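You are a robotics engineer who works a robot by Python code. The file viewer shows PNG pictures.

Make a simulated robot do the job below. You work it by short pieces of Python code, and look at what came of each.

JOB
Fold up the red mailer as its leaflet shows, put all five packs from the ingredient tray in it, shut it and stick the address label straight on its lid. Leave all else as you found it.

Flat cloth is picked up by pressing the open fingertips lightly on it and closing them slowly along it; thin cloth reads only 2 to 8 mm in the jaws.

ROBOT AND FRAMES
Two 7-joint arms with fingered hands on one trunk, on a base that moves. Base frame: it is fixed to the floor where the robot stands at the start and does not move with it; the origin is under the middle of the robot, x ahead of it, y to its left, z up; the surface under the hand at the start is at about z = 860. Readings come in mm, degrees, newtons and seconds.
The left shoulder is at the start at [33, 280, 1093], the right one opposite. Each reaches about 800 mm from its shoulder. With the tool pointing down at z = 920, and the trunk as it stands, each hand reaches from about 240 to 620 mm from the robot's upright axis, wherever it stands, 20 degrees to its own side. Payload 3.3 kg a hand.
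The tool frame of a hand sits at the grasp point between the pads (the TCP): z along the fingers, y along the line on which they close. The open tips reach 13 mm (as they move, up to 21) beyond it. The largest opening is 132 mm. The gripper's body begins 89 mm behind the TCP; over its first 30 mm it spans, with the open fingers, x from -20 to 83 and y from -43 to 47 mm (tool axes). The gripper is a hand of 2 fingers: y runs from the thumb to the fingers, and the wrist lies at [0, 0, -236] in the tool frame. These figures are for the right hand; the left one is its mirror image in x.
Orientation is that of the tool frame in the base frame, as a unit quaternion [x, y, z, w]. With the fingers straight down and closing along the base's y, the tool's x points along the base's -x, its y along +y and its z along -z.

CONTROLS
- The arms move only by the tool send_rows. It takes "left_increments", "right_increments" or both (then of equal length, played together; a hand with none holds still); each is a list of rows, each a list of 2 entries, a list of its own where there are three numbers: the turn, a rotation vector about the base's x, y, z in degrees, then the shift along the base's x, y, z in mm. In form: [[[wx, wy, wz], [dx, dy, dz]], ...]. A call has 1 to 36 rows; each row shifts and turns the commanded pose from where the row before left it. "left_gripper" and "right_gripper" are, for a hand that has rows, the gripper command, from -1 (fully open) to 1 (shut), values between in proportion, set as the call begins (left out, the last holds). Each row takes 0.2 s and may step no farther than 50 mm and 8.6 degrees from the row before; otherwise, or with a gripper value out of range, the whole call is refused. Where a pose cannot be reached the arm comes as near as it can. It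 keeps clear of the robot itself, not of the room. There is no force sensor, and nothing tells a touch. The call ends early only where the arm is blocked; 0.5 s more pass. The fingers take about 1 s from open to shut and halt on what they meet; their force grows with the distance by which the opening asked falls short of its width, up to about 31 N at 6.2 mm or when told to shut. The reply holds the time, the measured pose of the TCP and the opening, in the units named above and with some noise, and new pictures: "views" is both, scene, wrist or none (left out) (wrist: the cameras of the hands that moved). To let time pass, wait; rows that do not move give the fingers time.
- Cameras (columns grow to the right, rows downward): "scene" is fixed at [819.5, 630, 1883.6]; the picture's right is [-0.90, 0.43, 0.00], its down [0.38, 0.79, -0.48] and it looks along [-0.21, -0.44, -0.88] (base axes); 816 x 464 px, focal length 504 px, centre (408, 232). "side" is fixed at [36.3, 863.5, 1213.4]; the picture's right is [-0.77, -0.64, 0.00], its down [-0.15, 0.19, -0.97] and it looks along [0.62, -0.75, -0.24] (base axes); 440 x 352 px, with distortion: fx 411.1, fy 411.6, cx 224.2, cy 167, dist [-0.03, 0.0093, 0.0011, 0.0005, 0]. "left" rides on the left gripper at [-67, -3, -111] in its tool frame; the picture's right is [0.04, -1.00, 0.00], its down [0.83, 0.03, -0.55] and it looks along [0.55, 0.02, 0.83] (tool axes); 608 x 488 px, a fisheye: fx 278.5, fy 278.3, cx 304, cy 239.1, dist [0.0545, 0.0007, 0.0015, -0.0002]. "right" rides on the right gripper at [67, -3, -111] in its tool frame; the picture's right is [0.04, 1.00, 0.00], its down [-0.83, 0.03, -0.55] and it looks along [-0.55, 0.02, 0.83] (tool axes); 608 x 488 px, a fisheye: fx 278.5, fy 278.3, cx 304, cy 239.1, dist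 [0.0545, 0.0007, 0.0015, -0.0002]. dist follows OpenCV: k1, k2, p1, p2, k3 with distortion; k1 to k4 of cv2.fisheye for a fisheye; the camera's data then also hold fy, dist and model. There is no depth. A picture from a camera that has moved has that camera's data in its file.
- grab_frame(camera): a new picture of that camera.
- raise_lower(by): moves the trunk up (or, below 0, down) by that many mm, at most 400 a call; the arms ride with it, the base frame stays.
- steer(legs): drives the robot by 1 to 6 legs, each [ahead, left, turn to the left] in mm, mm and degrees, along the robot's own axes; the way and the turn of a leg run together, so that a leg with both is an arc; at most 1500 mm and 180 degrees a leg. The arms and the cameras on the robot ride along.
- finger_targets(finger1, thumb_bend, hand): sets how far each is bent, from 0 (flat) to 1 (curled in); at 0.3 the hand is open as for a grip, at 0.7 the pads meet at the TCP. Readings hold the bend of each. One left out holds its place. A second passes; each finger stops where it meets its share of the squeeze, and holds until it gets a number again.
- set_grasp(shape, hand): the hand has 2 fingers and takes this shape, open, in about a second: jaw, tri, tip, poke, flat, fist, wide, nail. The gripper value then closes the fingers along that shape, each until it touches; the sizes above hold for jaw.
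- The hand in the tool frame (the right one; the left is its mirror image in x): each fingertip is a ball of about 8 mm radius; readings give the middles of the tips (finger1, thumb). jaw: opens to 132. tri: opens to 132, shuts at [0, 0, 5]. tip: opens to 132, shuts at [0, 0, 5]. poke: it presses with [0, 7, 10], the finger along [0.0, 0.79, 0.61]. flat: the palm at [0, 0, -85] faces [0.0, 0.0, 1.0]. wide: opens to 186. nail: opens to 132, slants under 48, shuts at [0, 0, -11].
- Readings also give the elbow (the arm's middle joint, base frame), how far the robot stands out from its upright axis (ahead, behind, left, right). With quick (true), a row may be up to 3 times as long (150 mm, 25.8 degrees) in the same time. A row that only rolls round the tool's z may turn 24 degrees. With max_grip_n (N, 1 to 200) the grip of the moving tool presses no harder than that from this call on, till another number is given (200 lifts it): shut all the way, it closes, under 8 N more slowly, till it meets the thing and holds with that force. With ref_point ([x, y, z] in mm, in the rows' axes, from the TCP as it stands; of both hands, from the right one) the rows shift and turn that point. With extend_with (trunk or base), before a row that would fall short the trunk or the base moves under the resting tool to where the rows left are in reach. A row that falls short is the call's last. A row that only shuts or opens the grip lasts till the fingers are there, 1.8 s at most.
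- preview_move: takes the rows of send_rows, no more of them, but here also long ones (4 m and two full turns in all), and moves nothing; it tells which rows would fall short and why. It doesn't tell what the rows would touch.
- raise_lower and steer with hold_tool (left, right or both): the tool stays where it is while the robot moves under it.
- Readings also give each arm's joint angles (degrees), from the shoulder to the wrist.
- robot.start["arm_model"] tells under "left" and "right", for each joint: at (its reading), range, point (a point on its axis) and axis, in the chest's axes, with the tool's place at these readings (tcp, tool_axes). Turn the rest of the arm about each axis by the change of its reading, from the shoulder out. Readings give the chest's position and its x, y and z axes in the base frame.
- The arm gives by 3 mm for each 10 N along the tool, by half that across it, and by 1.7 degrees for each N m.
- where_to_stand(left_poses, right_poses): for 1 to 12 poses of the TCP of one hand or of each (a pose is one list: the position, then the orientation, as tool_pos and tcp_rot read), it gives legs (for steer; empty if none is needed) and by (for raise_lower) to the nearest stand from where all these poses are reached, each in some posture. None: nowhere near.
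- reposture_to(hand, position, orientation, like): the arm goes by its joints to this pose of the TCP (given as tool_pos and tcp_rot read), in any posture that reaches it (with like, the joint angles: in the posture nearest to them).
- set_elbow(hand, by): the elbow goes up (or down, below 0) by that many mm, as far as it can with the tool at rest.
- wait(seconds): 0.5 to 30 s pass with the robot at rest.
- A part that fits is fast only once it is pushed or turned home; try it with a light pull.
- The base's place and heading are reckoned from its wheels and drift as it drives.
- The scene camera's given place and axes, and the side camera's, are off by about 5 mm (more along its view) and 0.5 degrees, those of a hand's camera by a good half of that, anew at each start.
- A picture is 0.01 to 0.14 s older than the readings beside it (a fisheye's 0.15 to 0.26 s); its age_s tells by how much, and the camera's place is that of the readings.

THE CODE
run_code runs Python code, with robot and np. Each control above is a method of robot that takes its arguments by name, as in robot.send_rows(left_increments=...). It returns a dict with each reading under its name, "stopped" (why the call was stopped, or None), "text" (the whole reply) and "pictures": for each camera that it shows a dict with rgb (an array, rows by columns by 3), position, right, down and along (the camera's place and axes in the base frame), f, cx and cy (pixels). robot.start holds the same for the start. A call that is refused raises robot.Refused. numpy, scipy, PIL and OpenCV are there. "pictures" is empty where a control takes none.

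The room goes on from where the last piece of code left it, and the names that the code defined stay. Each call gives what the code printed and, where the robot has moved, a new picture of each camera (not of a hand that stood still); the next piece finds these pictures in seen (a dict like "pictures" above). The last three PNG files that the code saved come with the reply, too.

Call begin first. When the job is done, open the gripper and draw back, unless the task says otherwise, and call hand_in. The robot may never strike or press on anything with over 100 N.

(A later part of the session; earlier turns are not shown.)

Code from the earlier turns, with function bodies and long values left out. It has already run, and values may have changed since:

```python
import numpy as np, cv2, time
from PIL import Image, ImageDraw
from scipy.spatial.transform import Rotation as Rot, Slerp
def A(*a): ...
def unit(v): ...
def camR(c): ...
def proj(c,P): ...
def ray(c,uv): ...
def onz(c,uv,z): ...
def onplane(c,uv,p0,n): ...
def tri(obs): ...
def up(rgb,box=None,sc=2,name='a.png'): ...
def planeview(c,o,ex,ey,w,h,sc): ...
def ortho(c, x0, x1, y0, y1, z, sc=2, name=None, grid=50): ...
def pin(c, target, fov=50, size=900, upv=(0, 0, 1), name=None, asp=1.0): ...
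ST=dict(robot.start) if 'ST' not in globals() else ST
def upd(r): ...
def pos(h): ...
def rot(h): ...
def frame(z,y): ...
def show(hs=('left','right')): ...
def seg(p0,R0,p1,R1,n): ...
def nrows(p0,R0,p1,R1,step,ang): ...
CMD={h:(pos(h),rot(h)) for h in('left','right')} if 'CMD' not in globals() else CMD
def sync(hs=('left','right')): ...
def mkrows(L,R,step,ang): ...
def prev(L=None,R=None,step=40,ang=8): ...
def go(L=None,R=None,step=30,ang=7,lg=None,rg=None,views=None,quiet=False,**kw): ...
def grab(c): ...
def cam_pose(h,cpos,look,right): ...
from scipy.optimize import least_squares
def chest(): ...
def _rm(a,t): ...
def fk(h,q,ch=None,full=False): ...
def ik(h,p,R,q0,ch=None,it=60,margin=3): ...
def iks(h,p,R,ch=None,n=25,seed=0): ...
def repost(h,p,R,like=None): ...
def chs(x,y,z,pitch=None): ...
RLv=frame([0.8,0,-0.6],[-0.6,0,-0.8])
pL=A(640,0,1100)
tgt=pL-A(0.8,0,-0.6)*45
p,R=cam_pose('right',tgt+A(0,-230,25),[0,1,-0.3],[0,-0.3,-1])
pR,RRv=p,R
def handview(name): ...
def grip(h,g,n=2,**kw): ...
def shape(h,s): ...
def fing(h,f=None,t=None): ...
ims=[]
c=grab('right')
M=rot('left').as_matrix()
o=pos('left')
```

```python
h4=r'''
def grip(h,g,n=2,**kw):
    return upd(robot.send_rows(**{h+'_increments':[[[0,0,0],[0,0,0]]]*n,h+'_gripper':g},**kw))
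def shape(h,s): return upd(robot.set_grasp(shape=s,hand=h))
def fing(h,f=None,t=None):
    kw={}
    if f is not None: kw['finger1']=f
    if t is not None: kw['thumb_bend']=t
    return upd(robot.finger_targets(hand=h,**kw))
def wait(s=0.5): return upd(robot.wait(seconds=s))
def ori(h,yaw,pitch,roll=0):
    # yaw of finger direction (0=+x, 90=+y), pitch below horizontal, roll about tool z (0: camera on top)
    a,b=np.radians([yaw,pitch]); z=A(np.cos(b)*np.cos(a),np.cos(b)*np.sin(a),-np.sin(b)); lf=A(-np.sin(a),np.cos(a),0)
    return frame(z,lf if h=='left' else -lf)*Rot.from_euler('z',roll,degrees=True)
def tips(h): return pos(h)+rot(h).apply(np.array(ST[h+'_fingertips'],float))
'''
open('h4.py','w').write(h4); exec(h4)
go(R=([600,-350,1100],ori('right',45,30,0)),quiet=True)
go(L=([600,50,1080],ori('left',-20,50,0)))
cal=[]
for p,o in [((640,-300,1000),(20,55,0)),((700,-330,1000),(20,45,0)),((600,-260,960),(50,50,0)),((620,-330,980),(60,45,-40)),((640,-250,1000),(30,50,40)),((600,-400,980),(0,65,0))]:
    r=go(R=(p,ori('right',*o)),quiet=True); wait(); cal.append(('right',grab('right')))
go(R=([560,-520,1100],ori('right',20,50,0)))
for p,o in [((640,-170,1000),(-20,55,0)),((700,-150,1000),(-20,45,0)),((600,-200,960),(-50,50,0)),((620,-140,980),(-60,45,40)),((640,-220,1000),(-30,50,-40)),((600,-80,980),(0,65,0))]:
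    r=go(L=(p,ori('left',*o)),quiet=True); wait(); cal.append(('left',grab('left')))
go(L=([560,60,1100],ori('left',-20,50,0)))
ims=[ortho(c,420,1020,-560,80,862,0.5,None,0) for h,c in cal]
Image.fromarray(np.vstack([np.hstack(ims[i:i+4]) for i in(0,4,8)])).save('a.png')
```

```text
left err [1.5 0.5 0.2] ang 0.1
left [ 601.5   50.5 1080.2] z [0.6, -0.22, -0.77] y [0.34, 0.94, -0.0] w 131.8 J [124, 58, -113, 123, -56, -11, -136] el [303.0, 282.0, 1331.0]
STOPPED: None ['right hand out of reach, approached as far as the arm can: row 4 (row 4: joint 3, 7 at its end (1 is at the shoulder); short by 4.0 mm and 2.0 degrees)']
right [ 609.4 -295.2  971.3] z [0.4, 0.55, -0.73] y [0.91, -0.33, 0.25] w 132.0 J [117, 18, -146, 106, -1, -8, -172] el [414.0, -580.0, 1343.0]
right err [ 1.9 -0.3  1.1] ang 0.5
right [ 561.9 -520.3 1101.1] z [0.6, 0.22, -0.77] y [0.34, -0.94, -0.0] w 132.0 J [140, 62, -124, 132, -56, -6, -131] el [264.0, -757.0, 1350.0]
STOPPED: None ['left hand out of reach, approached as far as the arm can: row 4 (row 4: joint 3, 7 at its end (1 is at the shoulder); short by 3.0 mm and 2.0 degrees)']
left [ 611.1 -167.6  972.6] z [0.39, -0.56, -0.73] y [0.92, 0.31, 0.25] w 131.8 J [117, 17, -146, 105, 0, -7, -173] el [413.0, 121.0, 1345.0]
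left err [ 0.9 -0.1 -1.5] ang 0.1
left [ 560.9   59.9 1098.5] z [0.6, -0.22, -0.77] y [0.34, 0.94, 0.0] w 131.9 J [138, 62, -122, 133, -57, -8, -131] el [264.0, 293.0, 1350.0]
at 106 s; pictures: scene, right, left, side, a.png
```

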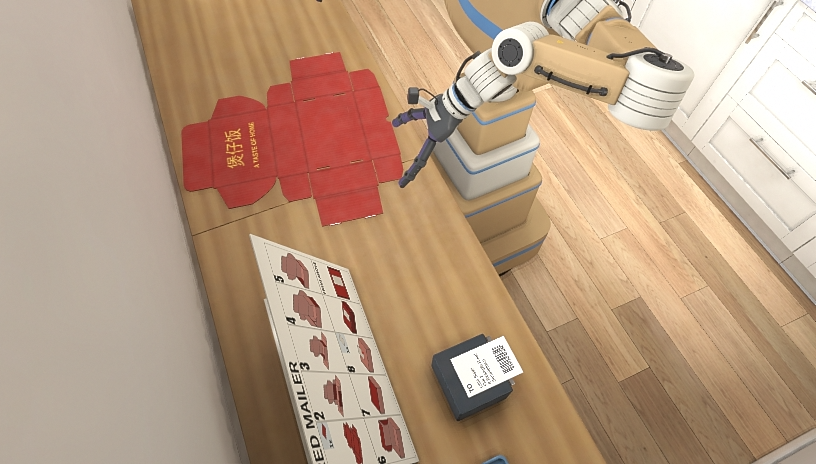

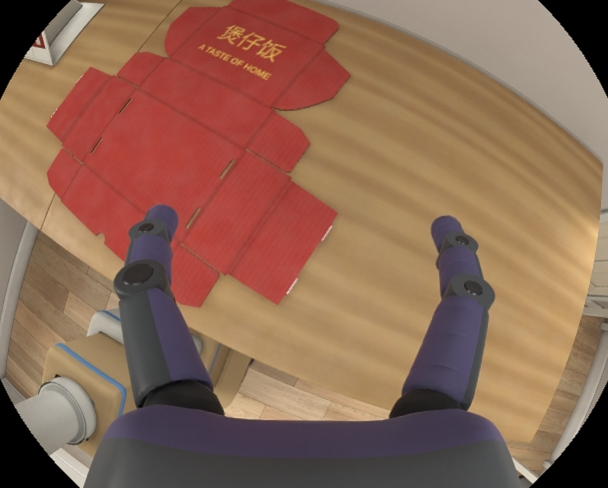

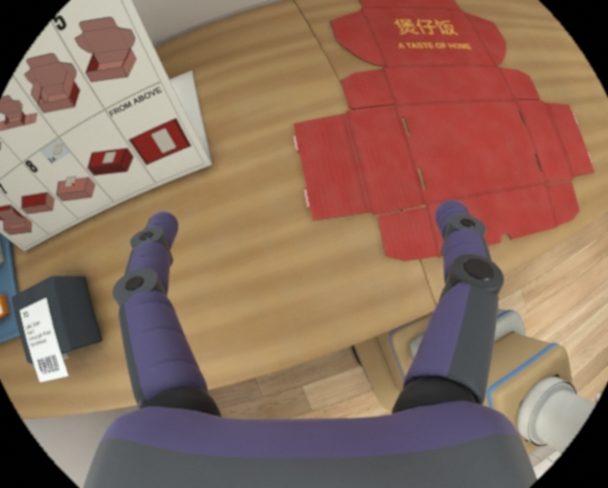

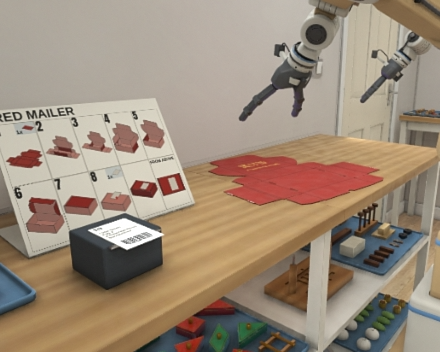

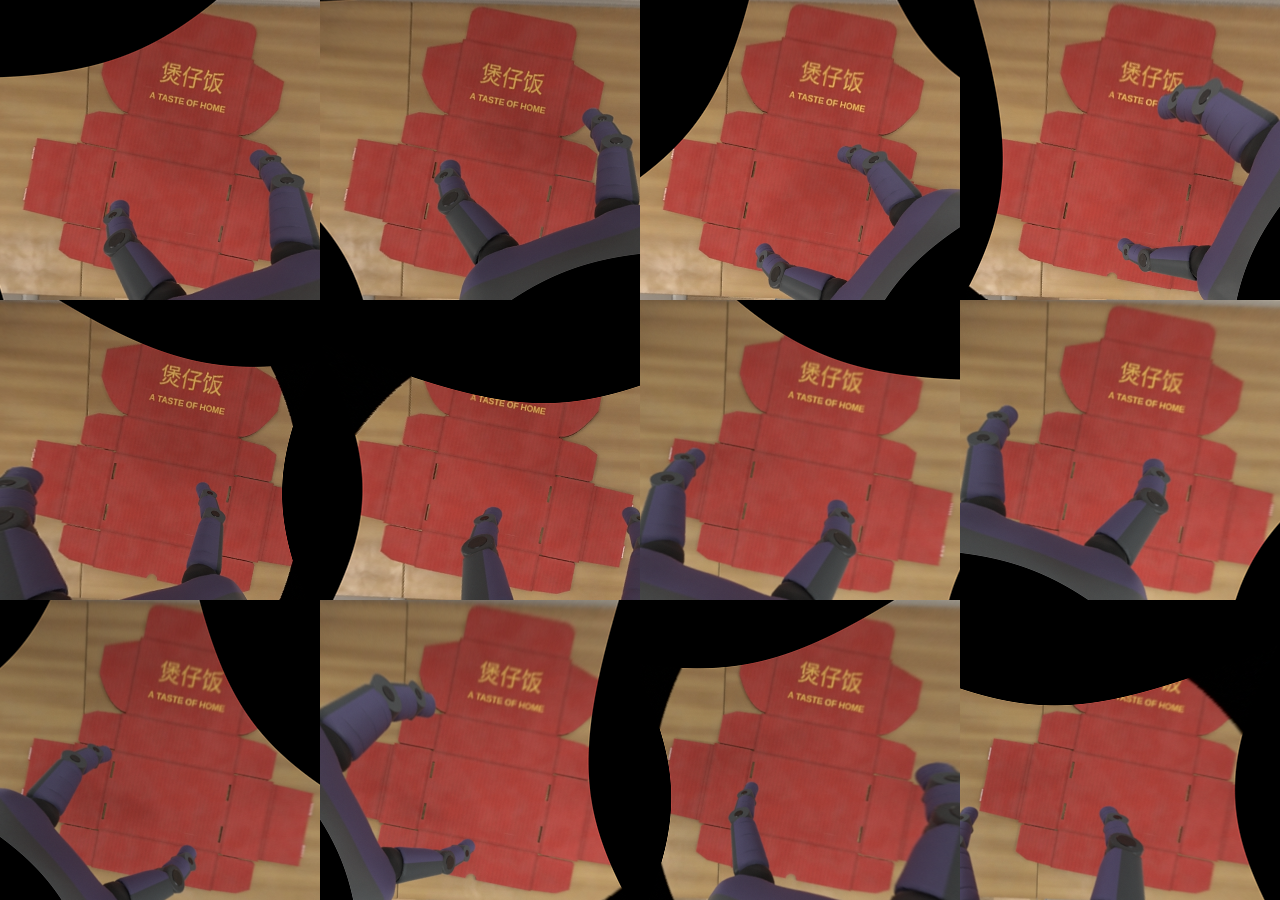

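```python
sc=2; X0,X1,Y0,Y1=420,1020,-560,80
allv=cal+[('scene',grab('scene'))]
ors=[ortho(c,X0,X1,Y0,Y1,862,sc,None,0) for h,c in allv]
def valid(im):
    im=im.astype(int); return (im[...,0]>im[...,2]+25)
st=np.stack(ors[:6]).astype(float); vm=np.stack([valid(o) for o in ors[:6]]); st[~vm]=np.nan
import warnings; warnings.simplefilter('ignore')
ref=np.nan_to_num(np.nanmedian(st,0)).astype(np.uint8)
g=lambda im: cv2.GaussianBlur(im[...,1].astype(np.float32),(0,0),1.5)
gr=g(ref)
cs=cv2.goodFeaturesToTrack(gr,70,0.01,45,blockSize=15,mask=cv2.erode(valid(ref).astype(np.uint8),np.ones((61,61)))*cv2.dilate((ref[...,0].astype(int)>ref[...,1]*1.8).astype(np.uint8),np.ones((9,9))))[:,0].astype(int)
obs=[]; W=22; S=16
for j,(u,v) in enumerate(cs):
    if min(u,v)<W+S or u>gr.shape[1]-W-S-1 or v>gr.shape[0]-W-S-1: continue
    T=gr[v-W:v+W+1,u-W:u+W+1]
    for i,o in enumerate(ors):
        sub=o[v-W-S:v+W+S+1,u-W-S:u+W+S+1]
        if valid(sub).mean()<0.98: continue
        m=cv2.matchTemplate(g(sub),T,cv2.TM_CCOEFF_NORMED); a,b=np.unravel_index(m.argmax(),m.shape)
        if m.max()<0.9 or min(a,b)==0 or max(a,b)==2*S: continue
        da=(m[a-1,b]-m[a+1,b])/(2*(m[a-1,b]-2*m[a,b]+m[a+1,b])); db=(m[a,b-1]-m[a,b+1])/(2*(m[a,b-1]-2*m[a,b]+m[a,b+1]))
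        P=[X1-(v+a+da-S)/sc,Y1-(u+b+db-S)/sc,862]
        obs.append((i,j,proj(allv[i][1],P)[0]))
print(len(obs))
def corr(c,d):
    c=dict(c); R=camR(c); c['position']=c['position']+R.T@d[:3]; R2=Rot.from_rotvec(np.radians(d[3:6])).as_matrix()@R
    c['right'],c['down'],c['along']=R2; return c
idx={'right':0,'left':6,'scene':12}
def res(x,ret=False):
    out=[];Z=x[18]; pts={}
    for i,(h,c) in enumerate(allv):
        oo=[o for o in obs if o[0]==i]
        if not oo: continue
        P=onz(corr(c,x[idx[h]:idx[h]+6]),[o[2] for o in oo],Z)
        for o,p in zip(oo,P): pts.setdefault(o[1],[]).append(p[:2])
    for j,l in pts.items():
        l=np.array(l); out+=list((l-l.mean(0)).ravel())
    if ret: return np.array(out)
    pr=np.array([3,3,3,.3,.3,.3]*2+[5,5,8,.5,.5,.5])
    return np.r_[np.array(out)/2.5,x[:18]/pr]
x0=np.zeros(19); x0[18]=862
s_=least_squares(res,x0,loss='soft_l1'); print(np.round(s_.x,2).tolist(),res(x0,True).std(),res(s_.x,True).std())
CORR={h:s_.x[i:i+6] for h,i in idx.items()}; CORR['side']=np.zeros(6)
```

```text
336
[-0.99, -1.39, -0.89, 0.02, 0.34, 0.07, -0.28, 0.28, 1.37, 0.03, -0.05, -0.08, 1.2, 0.98, -4.42, 0.05, -0.11, -0.0, 861.42] 1.8599840433724373 0.9709542855201757
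at 106 s; pictures: none, as the robot has not moved
```

```python
h4+=r'''
def corr(c,d):
    c=dict(c); R=camR(c); c['position']=c['position']+R.T@d[:3]; R2=Rot.from_rotvec(np.radians(d[3:6])).as_matrix()@R
    c['right'],c['down'],c['along']=R2; return c
def grab(c):
    r=robot.grab_frame(camera=c); return corr(r['pictures'][c],CORR[c])
def sn(c): return corr(seen[c],CORR[c])
'''
open('h4.py','w').write(h4); exec(h4)
cv_=[corr(c,CORR[h]) for h,c in cal]
BC=A(616,-251,861.5); ang=-11.1
eu=A(np.cos(np.radians(ang)),np.sin(np.radians(ang)),0); ev=np.cross([0,0,1],eu)
def comp(u0,u1,v0,v1,sc,cams):
    o=[planeview(c,BC+eu*u1+ev*v1,-ev,-eu,v1-v0,u1-u0,sc) for c in cams]
    st=np.stack(o).astype(float); st[~np.stack([valid(i) for i in o])]=np.nan
    im=np.nan_to_num(np.nanmedian(st,0),nan=255).astype(np.uint8)
    for u in range(int(np.ceil(u0/20)*20),u1,20):
        cv2.putText(im,str(u),(2,int((u1-u)*sc)),0,0.35,(0,0,255),1)
        for v in range(int(np.ceil(v0/20)*20),v1,20): im[int((u1-u)*sc)-1:int((u1-u)*sc)+1,int((v1-v)*sc)-1:int((v1-v)*sc)+1]=(0,255,255)
    for v in range(int(np.ceil(v0/20)*20),v1,20): cv2.putText(im,str(v),(int((v1-v)*sc)-10,10),0,0.35,(0,0,255),1)
    return im
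Image.fromarray(comp(-170,170,-300,300,2.5,cv_[:6])).save('a.png')
Image.fromarray(comp(130,400,-210,210,3,cv_[:4])).save('b.png')
```

```text
at 106 s; pictures: a.png, b.png
```

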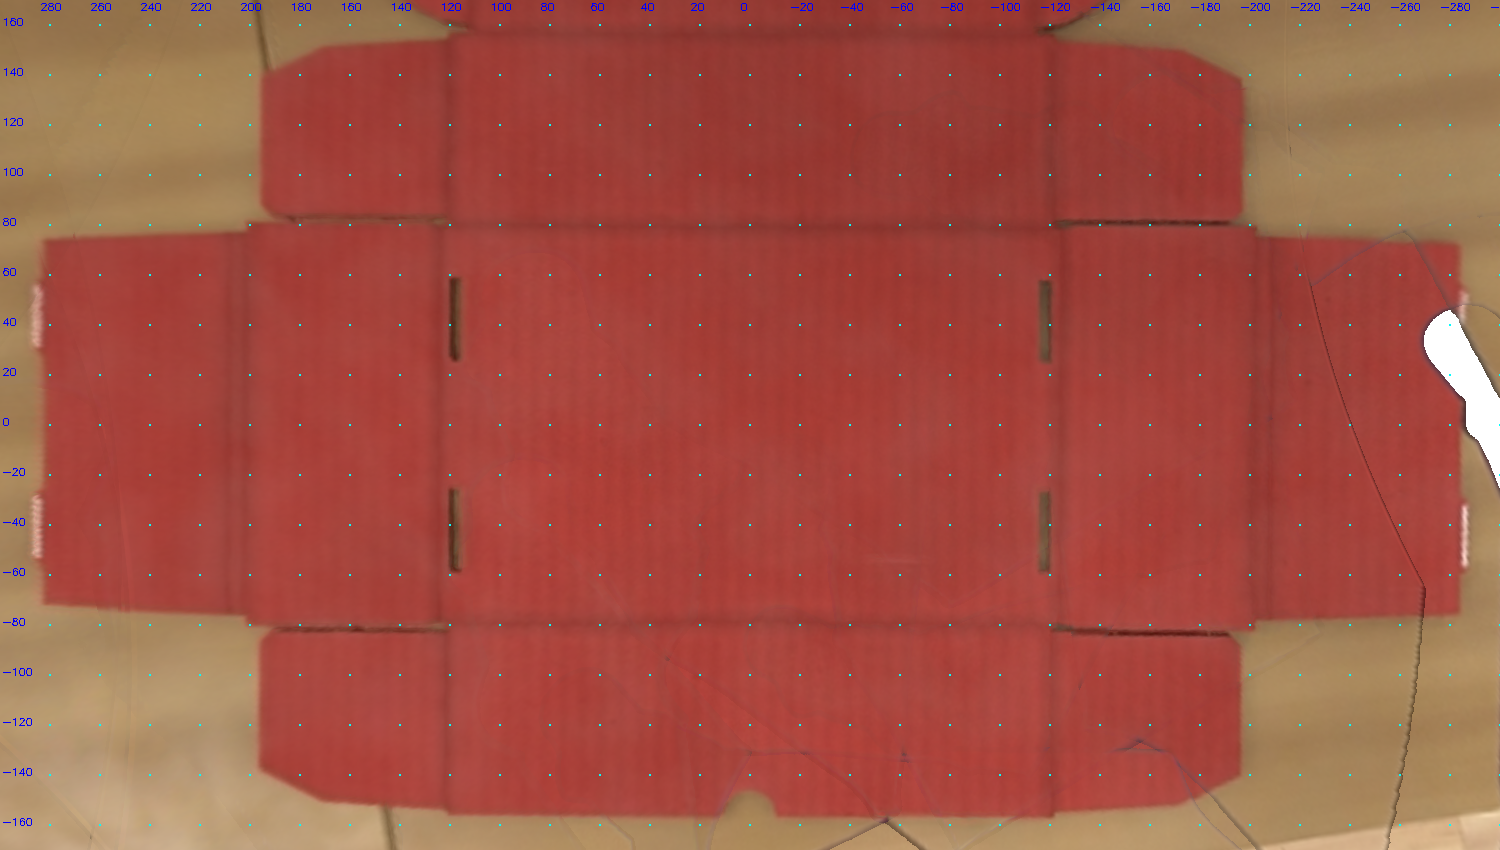

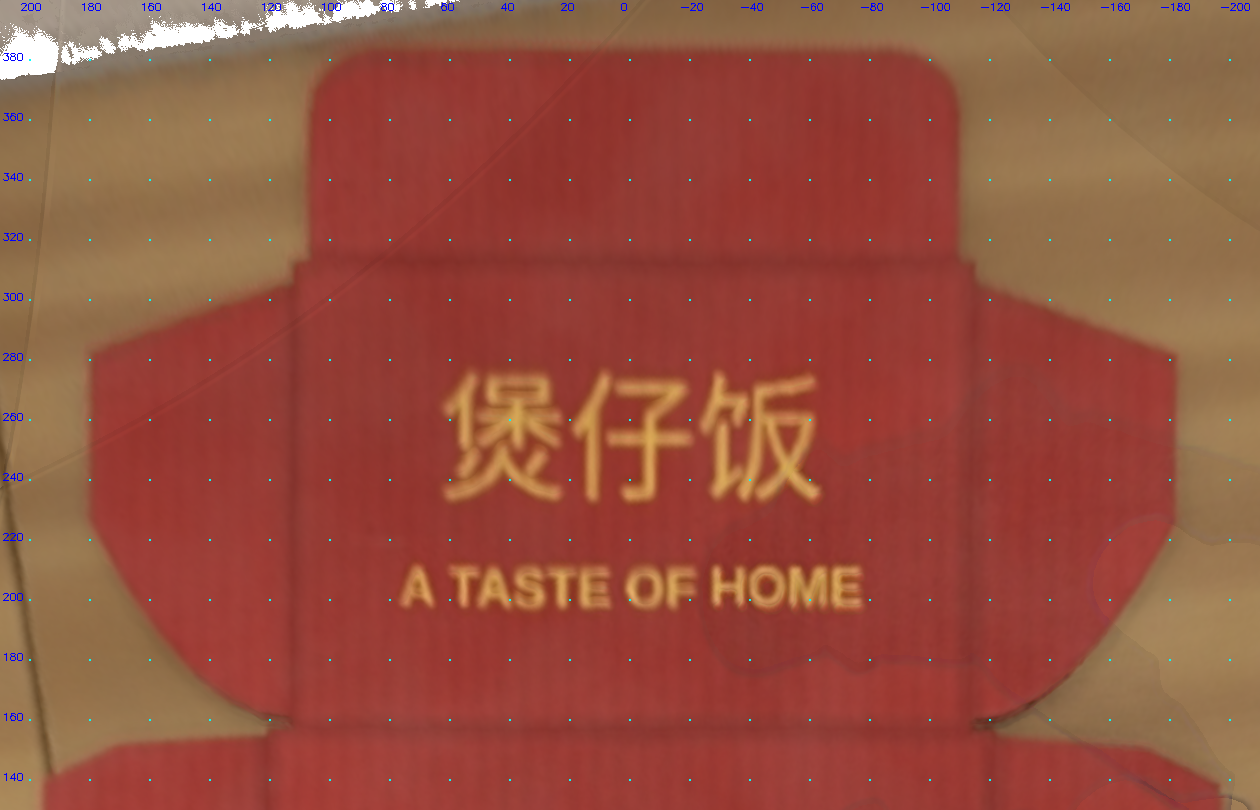

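```python
h5=r'''
ZT=860.0
def _mir(p): return [(u,-v) for u,v in p]
_ear=[(82.5,120.5),(82.5,190),(88,196),(139,196),(151,172),(153.5,120.5)]
_flap=[(160,113),(165,128),(176,145),(200,165),(226,180.5),(282,180.5),(305,113)]
_out=[(-80.5,124.5),(-80.5,201.5),(80.5,201.5),(80.5,124.5)]
_str=[(-77,201.5),(-77,208.5),(77,208.5),(77,201.5)]
_inn=[(-77,208.5),(-73.5,283.5),(-55,283.5),(-55,287),(-29,287),(-29,283.5),(29,283.5),(29,287),(55,287),(55,283.5),(73.5,283.5),(77,208.5)]
PAN={ # name: parent, hinge point, axis (positive = fold up), outline
'base':(None,None,None,[(-80,-124.5),(-80,124.5),(80,124.5),(80,-124.5)]),
'F':('base',(-80,0),(0,1),[(-80,-121),(-156,-121),(-156,-11),(-147,-5),(-147,5),(-156,11),(-156,121),(-80,121)]),
'B':('base',(80,0),(0,-1),[(80,-121),(156.5,-121),(156.5,121),(80,121)]),
'FL':('F',(0,120.5),(1,0),[(-u,v) for u,v in _ear]),'FR':('F',(0,-120.5),(-1,0),[(-u,-v) for u,v in _ear]),
'BL':('B',(0,120.5),(1,0),_ear),'BR':('B',(0,-120.5),(-1,0),_mir(_ear)),
'lid':('B',(156.5,0),(0,-1),[(156.5,-113),(313,-113),(313,113),(156.5,113)]),
'T':('lid',(313,0),(0,-1),[(313,-108),(366,-108),(379,-103),(384,-90),(384,90),(379,103),(366,108),(313,108)]),
'WL':('lid',(0,113),(1,0),_flap),'WR':('lid',(0,-113),(-1,0),_mir(_flap)),
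'OL':('base',(0,124.5),(1,0),_out),'OR':('base',(0,-124.5),(-1,0),_mir(_out)),
'SL':('OL',(0,201.5),(1,0),_str),'SR':('OR',(0,-201.5),(-1,0),_mir(_str)),
'IL':('SL',(0,208.5),(1,0),_inn),'IR':('SR',(0,-208.5),(-1,0),_mir(_inn))}
BOX=dict(x=616.,y=-251.5,yaw=-10.9,z=861.) if 'BOX' not in globals() else BOX
def ptf(n,B=None):
    B=B or BOX
    if n=='base': return Rot.from_euler('ZYX',[B['yaw'],B.get('pitch',0),B.get('roll',0)],degrees=True).as_matrix(),A(B['x'],B['y'],B['z'])
    par,hp,ax,_=PAN[n]; R,t=ptf(par,B); Ri=_rm(A(*ax,0),np.radians(B.get(n,0))); hp=A(*hp,0)
    return R@Ri,t+R@(hp-Ri@hp)
def pp(n,u,v,w=0,B=None):
    R,t=ptf(n,B); return R@A(u,v,w)+t
def bw(u,v,w=0): return pp('base',u,v,w)
def wb(P):
    R,t=ptf('base'); return (np.array(P,float)-t)@R
def overlay(c,B=None,sc=2,box=None,name='a.png',only=None,col=(0,255,255)):
    im=np.array(up(c['rgb'],None,sc,None))
    for n,(par,hp,ax,ol) in PAN.items():
        if only and n not in only: continue
        P=np.array([pp(n,u,v,0,B) for u,v in ol+ol[:1]])
        Q=np.concatenate([np.linspace(P[i],P[i+1],8) for i in range(len(P)-1)])
        cv2.polylines(im,[np.round((proj(c,Q)*sc-0.5)*16).astype(np.int32)],False,col,1,cv2.LINE_AA,4)
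    if box: im=im[int(box[1]*sc):int(box[3]*sc),int(box[0]*sc):int(box[2]*sc)]
    if name: Image.fromarray(im).save(name)
    return im
def fitbox(obs,keys,B=None,commit=True):
    # obs: (cam,(px,py),panel,u,v)
    B=dict(B or BOX)
    def f(x):
        b=dict(B); b.update(zip(keys,x)); o=[]
        for c,uv,n,u,v in obs:
            d=ray(c,uv)[0]; P=pp(n,u,v,0,b)-c['position']; o+=list(P-d*(P@d))
        return np.r_[o,(x-x0)*0.003]
    x0=np.array([B.get(k,0.) for k in keys],float); s=least_squares(f,x0); B.update(zip(keys,[round(float(v),1) for v in s.x]))
    print({k:B[k] for k in keys},'res',np.linalg.norm(s.fun[:-len(keys)].reshape(-1,3),axis=1))
    if commit: BOX.update(B)
    return B
'''
open('h5.py','w').write(h5); exec(h5)
overlay(cv_[2])
for cp in ([345,-480,880],[345,-560,880]):
  for rt in ([0,0,-1],[0,0,1],[1,-1,0]):
    p,R=cam_pose('right',cp,[0.8,0.6,-0.05],rt)
    o=iks('right',p,R,n=12); print(cp,rt,p,np.round(R.as_matrix()[:,2],2),[(int(m),np.round(q).astype(int).tolist(),e.astype(int).tolist()) for m,q,e in o[:2]])
c=cv_[2]; print(onz(sn('left'),[(215,395),(300,360),(400,325)],860))
```

```text
[345, -480, 880] [0, 0, -1] [ 451.8 -406.7  873.1] [ 1.   0.1 -0. ] [(5, [-8, 24, -76, 101, 75, 5, -166], [110, -604, 968]), (4, [-5, 24, -81, 100, 79, 3, -165], [123, -606, 967])]
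[345, -480, 880] [0, 0, 1] [ 445.3 -398.   874. ] [ 0.3  0.9 -0. ] [(6, [-2, 26, 4, 79, -77, 26, -2], [162, -640, 981])]
[345, -480, 880] [1, -1, 0] [ 449.  -402.5  878.9] [0.7 0.5 0.5] [(38, [-7, 17, -42, 58, 40, 75, 133], [132, -576, 958]), (11, [3, 15, -18, 40, -72, 81, 42], [186, -575, 960])]
[345, -560, 880] [0, 0, -1] [ 451.8 -486.7  873.1] [ 1.   0.1 -0. ] [(5, [-32, 25, -36, 109, 41, 15, -167], [22, -619, 1002]), (4, [-6, 38, -80, 104, 80, 3, -155], [125, -669, 998])]
[345, -560, 880] [0, 0, 1] [ 445.3 -478.   874. ] [ 0.3  0.9 -0. ] [(3, [4, 39, -5, 65, -80, 42, -9], [187, -693, 1018])]
[345, -560, 880] [1, -1, 0] [ 449.  -482.5  878.9] [0.7 0.5 0.5] [(17, [5, 25, -26, 38, -66, 94, 52], [193, -621, 976]), (9, [-4, 15, -30, 44, 59, 89, 163], [150, -573, 957])]
[[424.  258.3 860. ]
 [434.5 124.5 860. ]
 [426.3 -17.  860. ]]
at 106 s; pictures: a.png
```

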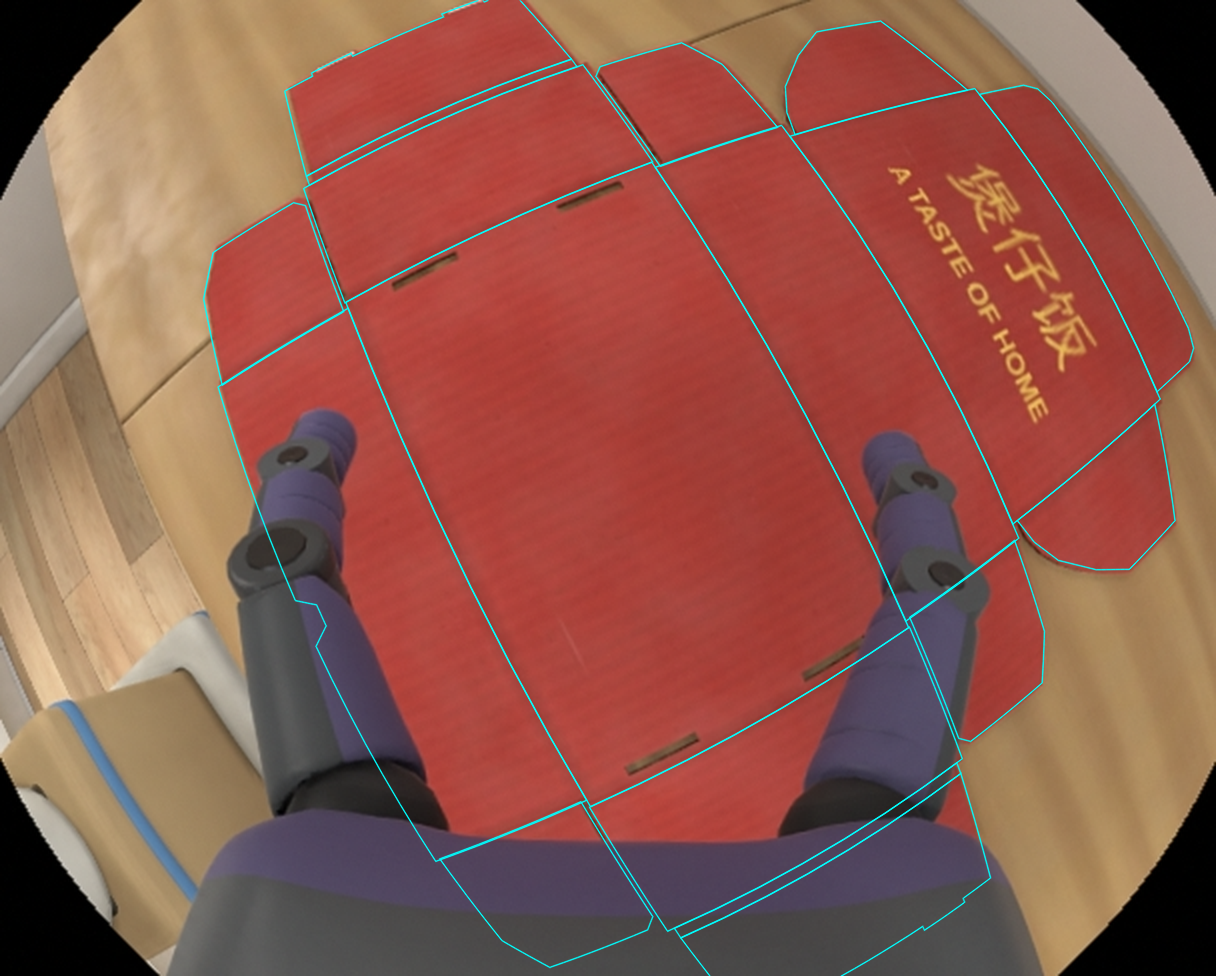

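```python
h4+=r'''
def tipoff(h,which='mid'):
    t=np.array(ST[h+'_fingertips'],float); return {'f':t[0],'t':t[1],'mid':t.mean(0)}[which]
def at(P,R,off): return (np.array(P,float)-R.apply(off),R)
'''
open('h4.py','w').write(h4); exec(h4)
grip('right',-0.5); grip('left',-0.5)
RR=ori('right',45,60); RL=ori('left',-45,60)
oR=tipoff('right'); oL=tipoff('left'); print(oR,oL)
PR=bw(0,-130); PL=bw(0,130); PR[2]=PL[2]=890
print(prev(L=at(PL,RL,oL),R=at(PR,RR,oR)))
go(L=at(PL+A(0,0,60),RL,oL),R=at(PR+A(0,0,60),RR,oR),quiet=True)
go(L=at(PL,RL,oL),R=at(PR,RR,oR))
for z in (875,872,870,869,868,867):
    PR[2]=PL[2]=z; go(L=at(PL,RL,oL),R=at(PR,RR,oR),quiet=True)
    print(z,tips('left')[:,2],tips('right')[:,2],pos('left')-CMD['left'][0],pos('right')-CMD['right'][0])
```

```text
[ 0.2 -0.3  5. ] [-0.2 -0.8  5.6]
every row is in reach
left fingertips at the last pose, as now bent (base frame): [[681.0, -83.0, 888.0], [600.0, -164.0, 889.0]]
right fingertips at the last pose, as now bent (base frame): [[633.0, -420.0, 890.0], [552.0, -339.0, 890.0]]
left err [-1.2  0.7 -0.4] ang 0.5
right err [ 1.6 -0.8  1.2] ang 0.3
left [ 637.8 -120.4  894.3] z [0.36, -0.35, -0.87] y [0.7, 0.71, 0.0] w 97.1 J [98, 20, -124, 89, -31, -5, -156] el [429.0, 133.0, 1265.0]
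right [ 591.3 -382.1  895.4] z [0.35, 0.35, -0.87] y [0.71, -0.7, -0.0] w 97.4 J [101, 32, -126, 104, -30, -12, -158] el [409.0, -642.0, 1269.0]
875 [874.9 873.4] [875.2 874.9] [ 1.2  1.3 -1.2] [2.9 0.  0.1]
872 [873.4 871.7] [874.  873.7] [-0.1  0.4  0.2] [2.6 0.2 1.9]
right err [2.6 0.4 3.4] ang 0.2
870 [873.3 873.4] [873.2 873. ] [-0.   0.5  2.1] [2.6 0.4 3.4]
869 [873.3 873.2] [872.1 873.5] [0.1 0.5 3. ] [1.9 0.1 3. ]
left err [0.2 0.8 4.3] ang 0.5
right err [1.7 0.2 4.2] ang 0.4
868 [873.4 871.8] [872.2 872.1] [0.2 0.8 4.3] [1.7 0.2 4.2]
left err [0.2 0.4 4.9] ang 0.6
right err [1.6 0.1 5.3] ang 0.4
867 [873.  872.8] [872.3 872.2] [0.2 0.4 4.9] [1.6 0.1 5.3]
at 116 s; pictures: scene, right, left, side
```

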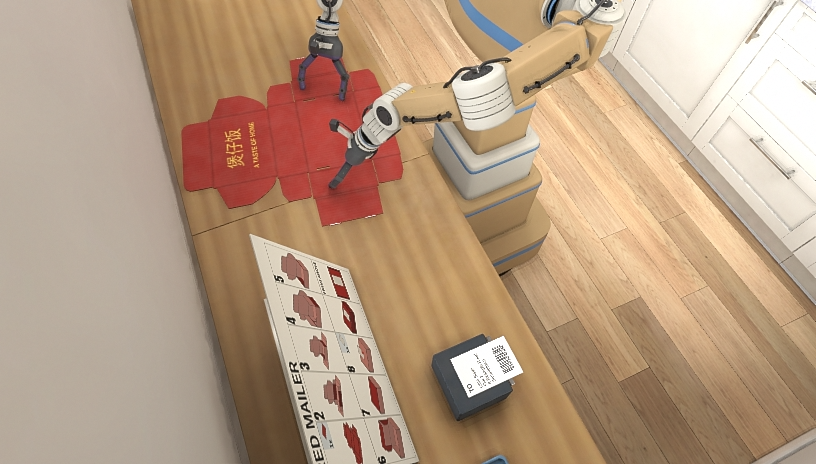

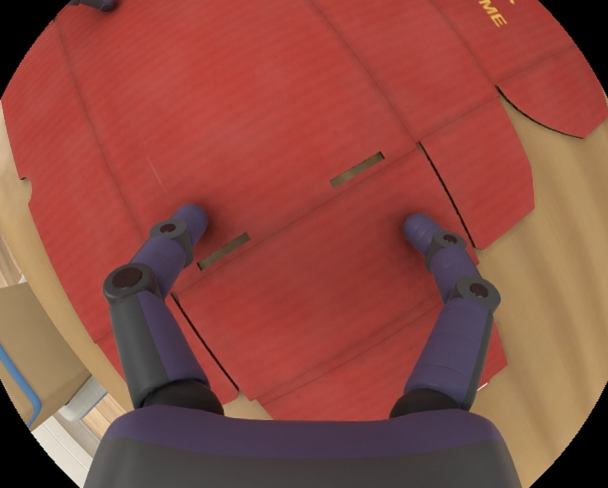

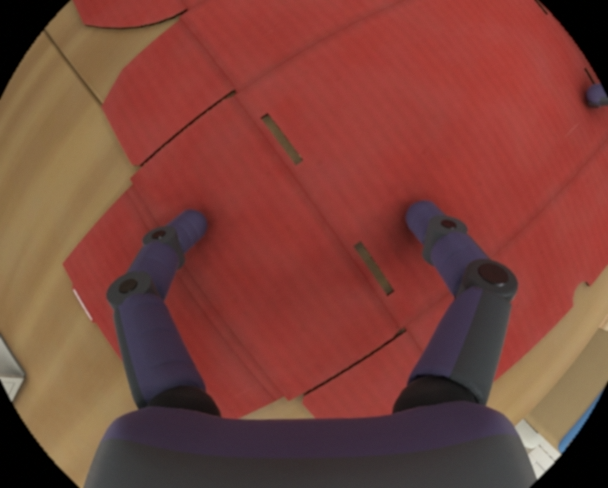

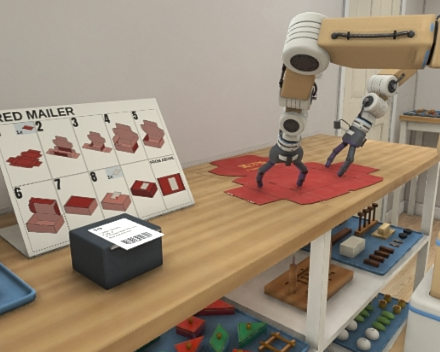

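```python
h5+=r'''
def slide(x,y,yaw,hs=('left','right'),step=12):
    c0=A(BOX['x'],BOX['y'],0); d=A(x,y,0)-c0; da=yaw-BOX['yaw']; n=max(2,int(max(np.linalg.norm(d)/30,abs(da)/8))+1); W={}
    for h in hs:
        p,R=CMD[h]; W[h]=[]
        for i in range(1,n+1):
            Q=Rot.from_euler('z',da*i/n,degrees=True); W[h].append((c0+d*i/n+Q.apply(p-c0),Q*R))
    t=prev(L=W.get('left'),R=W.get('right'))
    if 'every row' not in t: print(t); return None
    r=go(L=W.get('left'),R=W.get('right'),step=step,ang=3); BOX.update(x=x,y=y,yaw=yaw); return r
def rel(h,d,R=None): return (CMD[h][0]+np.array(d,float),R)
'''
open('h5.py','w').write(h5); exec(h5)
PR[2]=PL[2]=870.5; go(L=at(PL,RL,oL),R=at(PR,RR,oR),quiet=True)
slide(497,-240,-2.2)
go(L=rel('left',[0,0,60]),R=rel('right',[0,0,60]),quiet=True); wait()
overlay(grab('right'),sc=1.6); overlay(grab('scene'),sc=3,box=(200,20,500,260),name='b.png')
```

```text
left err [-0.   0.7  0.9] ang 0.4
right err [ 1.4 -0.4  2. ] ang 0.2
left [ 500.  -107.   876.1] z [0.41, -0.29, -0.86] y [0.59, 0.81, 0.01] w 99.9 J [98, 25, -126, 125, -40, -37, -131] el [421.0, 155.0, 1256.0]
right [ 492.  -372.7  876.7] z [0.3, 0.4, -0.86] y [0.81, -0.59, 0.0] w 97.9 J [100, 37, -130, 124, -28, -24, -162] el [396.0, -668.0, 1258.0]
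at 121 s; pictures: scene, right, left, side, a.png, b.png
```

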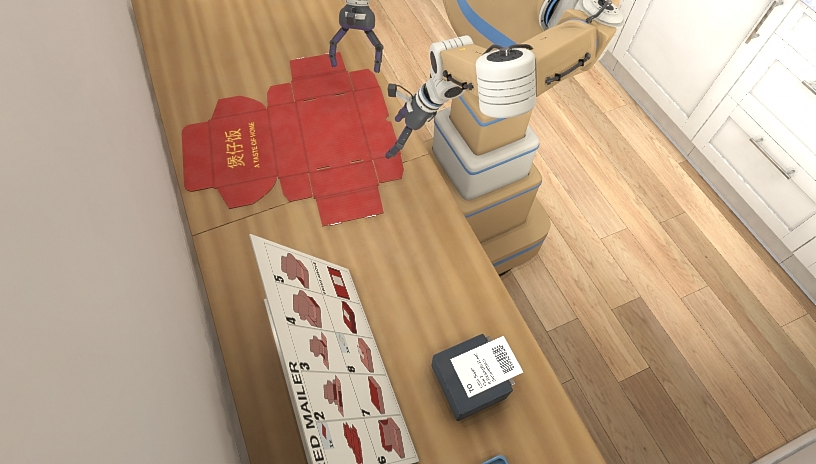

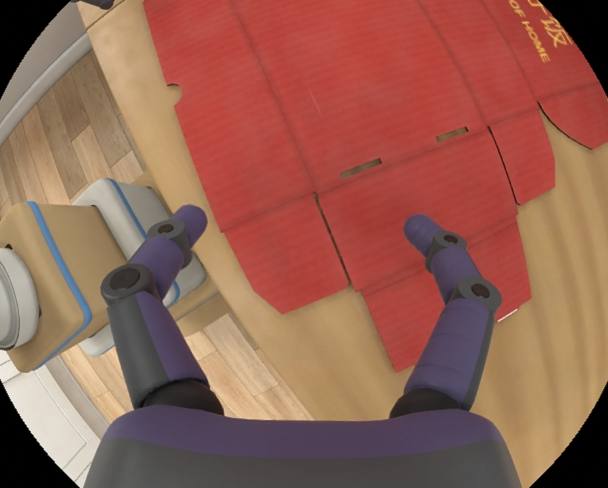

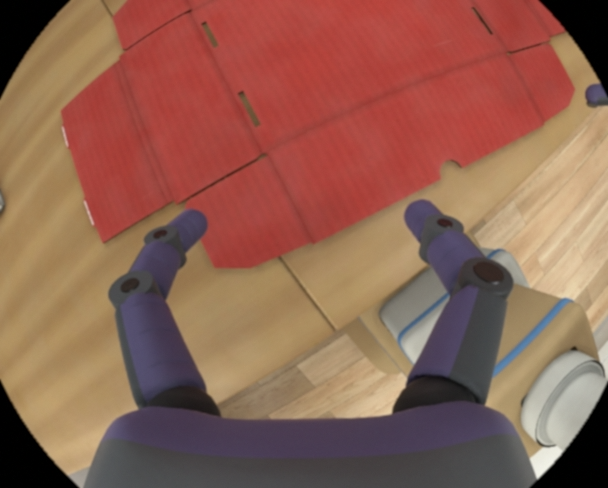

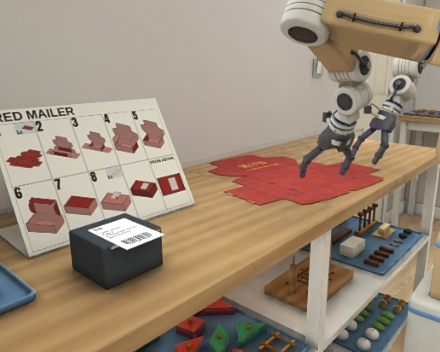

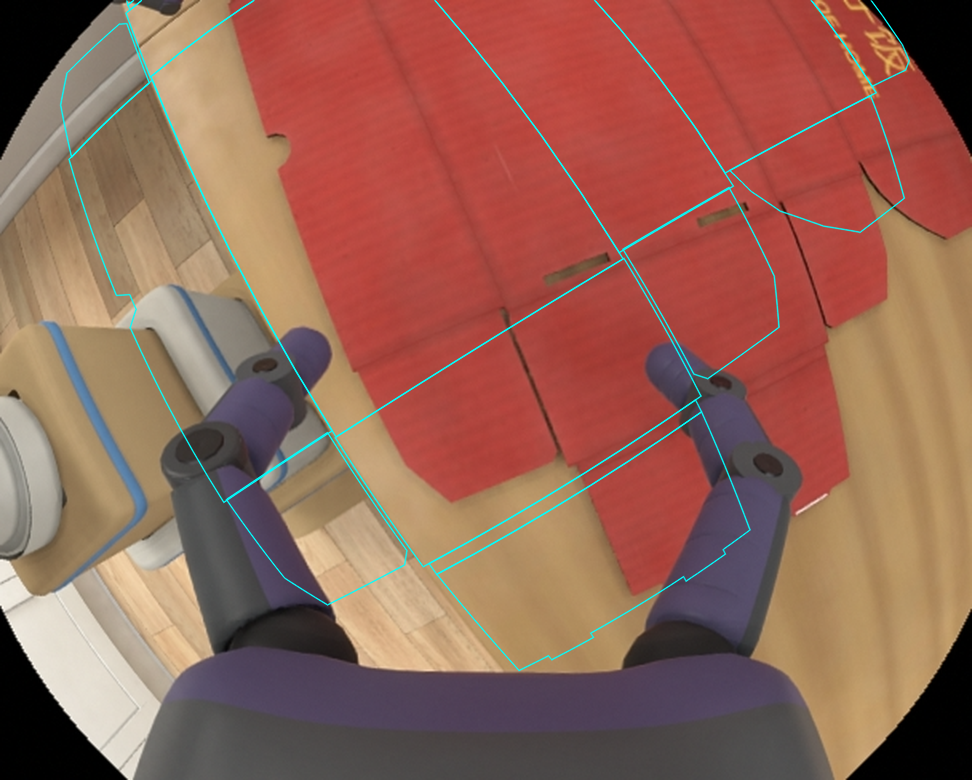

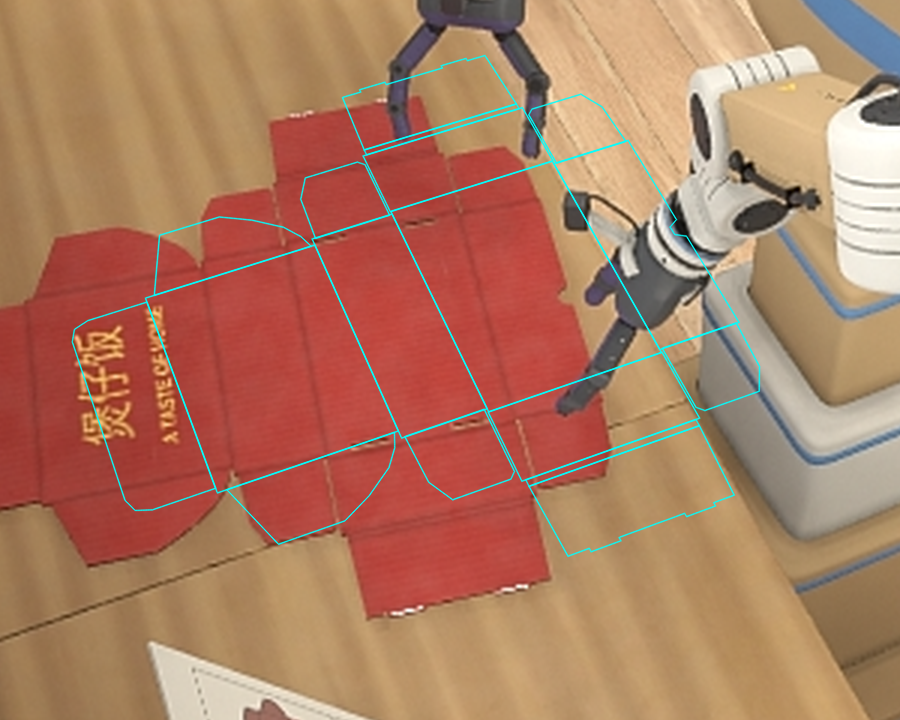

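```python
BOX.update(x=616.,y=-251.5,yaw=-10.9)
h5+=r'''
def edgefit(cams,keys,pans=None,B=None,rng=6,commit=True,verbose=True,iters=3):
    # fit the model outline to red/not-red edges
    B=dict(B or BOX); pts=[]
    shared={'base':[0,1,2,3],'F':[0,6,7],'B':[0,1,2,3],'lid':[0,1,2,3],'T':[7],'OL':[1,3],'OR':[1,3],'SL':[0,1,2,3],'SR':[0,1,2,3],'IL':[11,2,3,4,6,7,8],'IR':[11,2,3,4,6,7,8],'WL':[6],'WR':[6],'FL':[5],'FR':[5],'BL':[5],'BR':[5]}
    for n,(par,hp,ax,ol) in PAN.items():
        if pans and n not in pans: continue
        for i in range(len(ol)):
            if i in shared[n]: continue
            a,b=A(*ol[i]),A(*ol[(i+1)%len(ol)]); L=np.linalg.norm(b-a)
            for t in np.arange(4,L-2,8): pts.append((n,a+(b-a)*t/L,(b-a)/L))
    def PP(b):
        T={n:ptf(n,b) for n in set(p[0] for p in pts)}
        return np.array([T[n][0]@A(*q,0)+T[n][1] for n,q,d in pts]),np.array([T[n][0]@A(*d,0) for n,q,d in pts])
    for it in range(iters):
        P,D=PP(B); O=[]
        for c in cams:
            im=c['rgb'].astype(np.float32); red=cv2.GaussianBlur((im[...,0]-im[...,1])/(im[...,0]+im[...,1]+10),(0,0),0.6)
            uv=proj(c,P); t=proj(c,P+D)-uv; t/=np.linalg.norm(t,axis=1)[:,None]+1e-9; nr=np.stack([-t[:,1],t[:,0]],1)
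            r_=rng if it<iters-1 else max(3,rng/2); s=np.arange(-r_-2,r_+2.01,0.5)
            Q=(uv[:,None]+s[None,:,None]*nr[:,None]).astype(np.float32)-0.5
            pr=cv2.remap(red,Q[...,0],Q[...,1],cv2.INTER_LINEAR,borderValue=np.nan)
            g=np.abs(pr[:,6:]-pr[:,:-6]); hi=np.maximum(pr[:,6:],pr[:,:-6]); lo=np.minimum(pr[:,6:],pr[:,:-6]); g=np.nan_to_num(g*(hi>0.33)*(lo<0.25)*(lo>0.02))
            k=g.argmax(1); ok=g.max(1)>0.17; off=s[3:-3][k]; dist=np.linalg.norm(P-c['position'],axis=1)
            O.append((c,ok,(uv+off[:,None]*nr)[ok],nr[ok]))
        x0=np.array([B.get(k,0.) for k in keys],float)
        def f(x):
            b=dict(B); b.update(zip(keys,x)); P,_=PP(b)
            return np.concatenate([((proj(c,P[ok])-q)*nr).sum(1) for c,ok,q,nr in O if ok.any()]+[(x-x0)*0.05])
        s=least_squares(f,x0,loss='cauchy',f_scale=1.0); B.update(zip(keys,[round(float(v),1) for v in s.x]))
    if verbose: print({k:B[k] for k in keys},'n',len(s.fun),'med %.2f'%np.median(np.abs(s.fun)))
    if commit: BOX.update(B)
    return B
'''
open('h5.py','w').write(h5); exec(h5)
edgefit([sn('right'),sn('left'),sn('scene')],['x','y','yaw'])
fing('right',0.2,0.2); fing('left',0.2,0.2); wait(1)
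oR=tipoff('right'); oL=tipoff('left'); print(ST['left_fingertips'],ST['right_fingertips'])
RR=ori('right',45,65); RL=ori('left',-45,65)
PR=bw(0,-130); PL=bw(0,130); PR[2]=PL[2]=890
go(L=at(PL+A(0,0,30),RL,oL),R=at(PR+A(0,0,30),RR,oR),quiet=True)
go(L=at(PL,RL,oL),R=at(PR,RR,oR))
for z in (875,872,870,869,868):
    PR[2]=PL[2]=z; go(L=at(PL,RL,oL),R=at(PR,RR,oR),quiet=True)
    print(z,tips('left')[:,2],tips('right')[:,2],pos('left')-CMD['left'][0],pos('right')-CMD['right'][0])
```

```text
{'x': 614.9, 'y': -251.5, 'yaw': -11.3} n 378 med 0.56
[[0.1, 83.8, 1.4], [0.0, -84.6, -1.1]] [[0.2, 83.5, 1.4], [-0.2, -85.6, -1.3]]
left err [ 0.7 -0.1  0.9] ang 0.3
right err [ 2.7 -0.4 -0. ] ang 0.3
left [ 641.3 -123.8  891.1] z [0.3, -0.3, -0.91] y [0.7, 0.71, -0.0] w 153.5 J [98, 16, -123, 83, -37, 0, -155] el [437.0, 109.0, 1264.0]
right [ 592.9 -380.1  890. ] z [0.29, 0.3, -0.91] y [0.71, -0.71, -0.0] w 154.4 J [101, 27, -126, 100, -35, -7, -155] el [421.0, -622.0, 1271.0]
875 [872.5 875.4] [872.4 875.2] [-0.9 -0.4 -1.1] [ 2.7  0.9 -1.2]
872 [870.5 873.4] [869.9 873. ] [-1.1  0.5 -0.1] [ 1.7 -0.2 -0.5]
870 [870.2 871.9] [869.5 872.4] [-1.9 -0.5  0.5] [1.  0.7 1. ]
869 [868.5 869.7] [870.7 872.6] [-0.4  0.7 -0.2] [2.2 0.7 2. ]
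868 [868.4 869.5] [869.5 871.3] [-0.8  0.4  0.9] [ 2.2 -1.2  2.3]
at 130 s; pictures: scene, right, left, side
```

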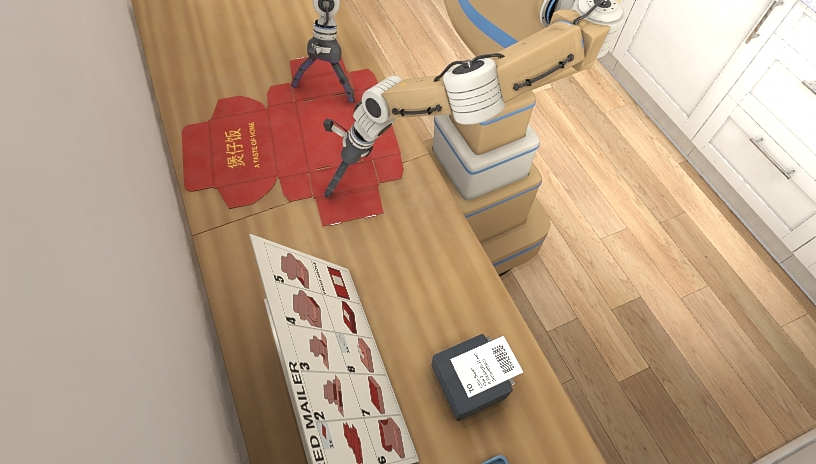

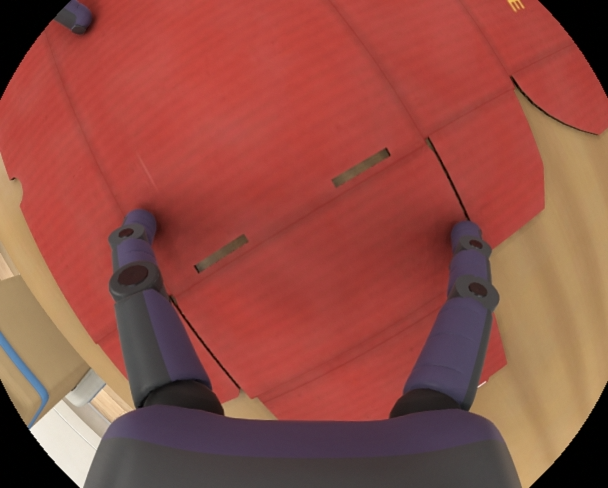

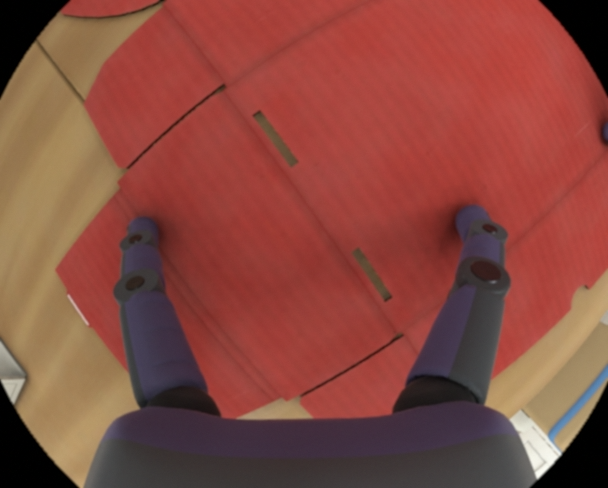

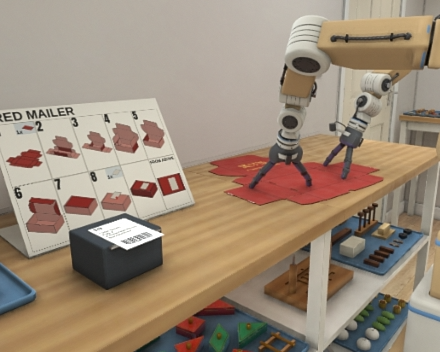

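```python
slide(585,-249,-9)
wait()
cs=[grab('right'),grab('left'),grab('scene')]
B=edgefit(cs,['x','y','yaw'],rng=10,commit=False)
overlay(cs[2],sc=3,box=(160,20,460,260),name='b.png')
```

```text
left err [ 0.4 -0.8  1.5] ang 0.5
right err [ 2.4 -2.3  0.7] ang 0.2
left [ 606.  -121.1  869.7] z [0.32, -0.29, -0.9] y [0.68, 0.74, 0.01] w 152.9 J [96, 19, -123, 92, -37, -10, -151] el [433.0, 124.0, 1252.0]
right [ 567.8 -380.4  868.7] z [0.29, 0.31, -0.91] y [0.74, -0.68, 0.0] w 154.1 J [99, 28, -127, 104, -34, -12, -157] el [412.0, -631.0, 1261.0]
{'x': 611.4, 'y': -236.4, 'yaw': -11.7} n 307 med 0.49
at 132 s; pictures: scene, right, left, side, b.png
```

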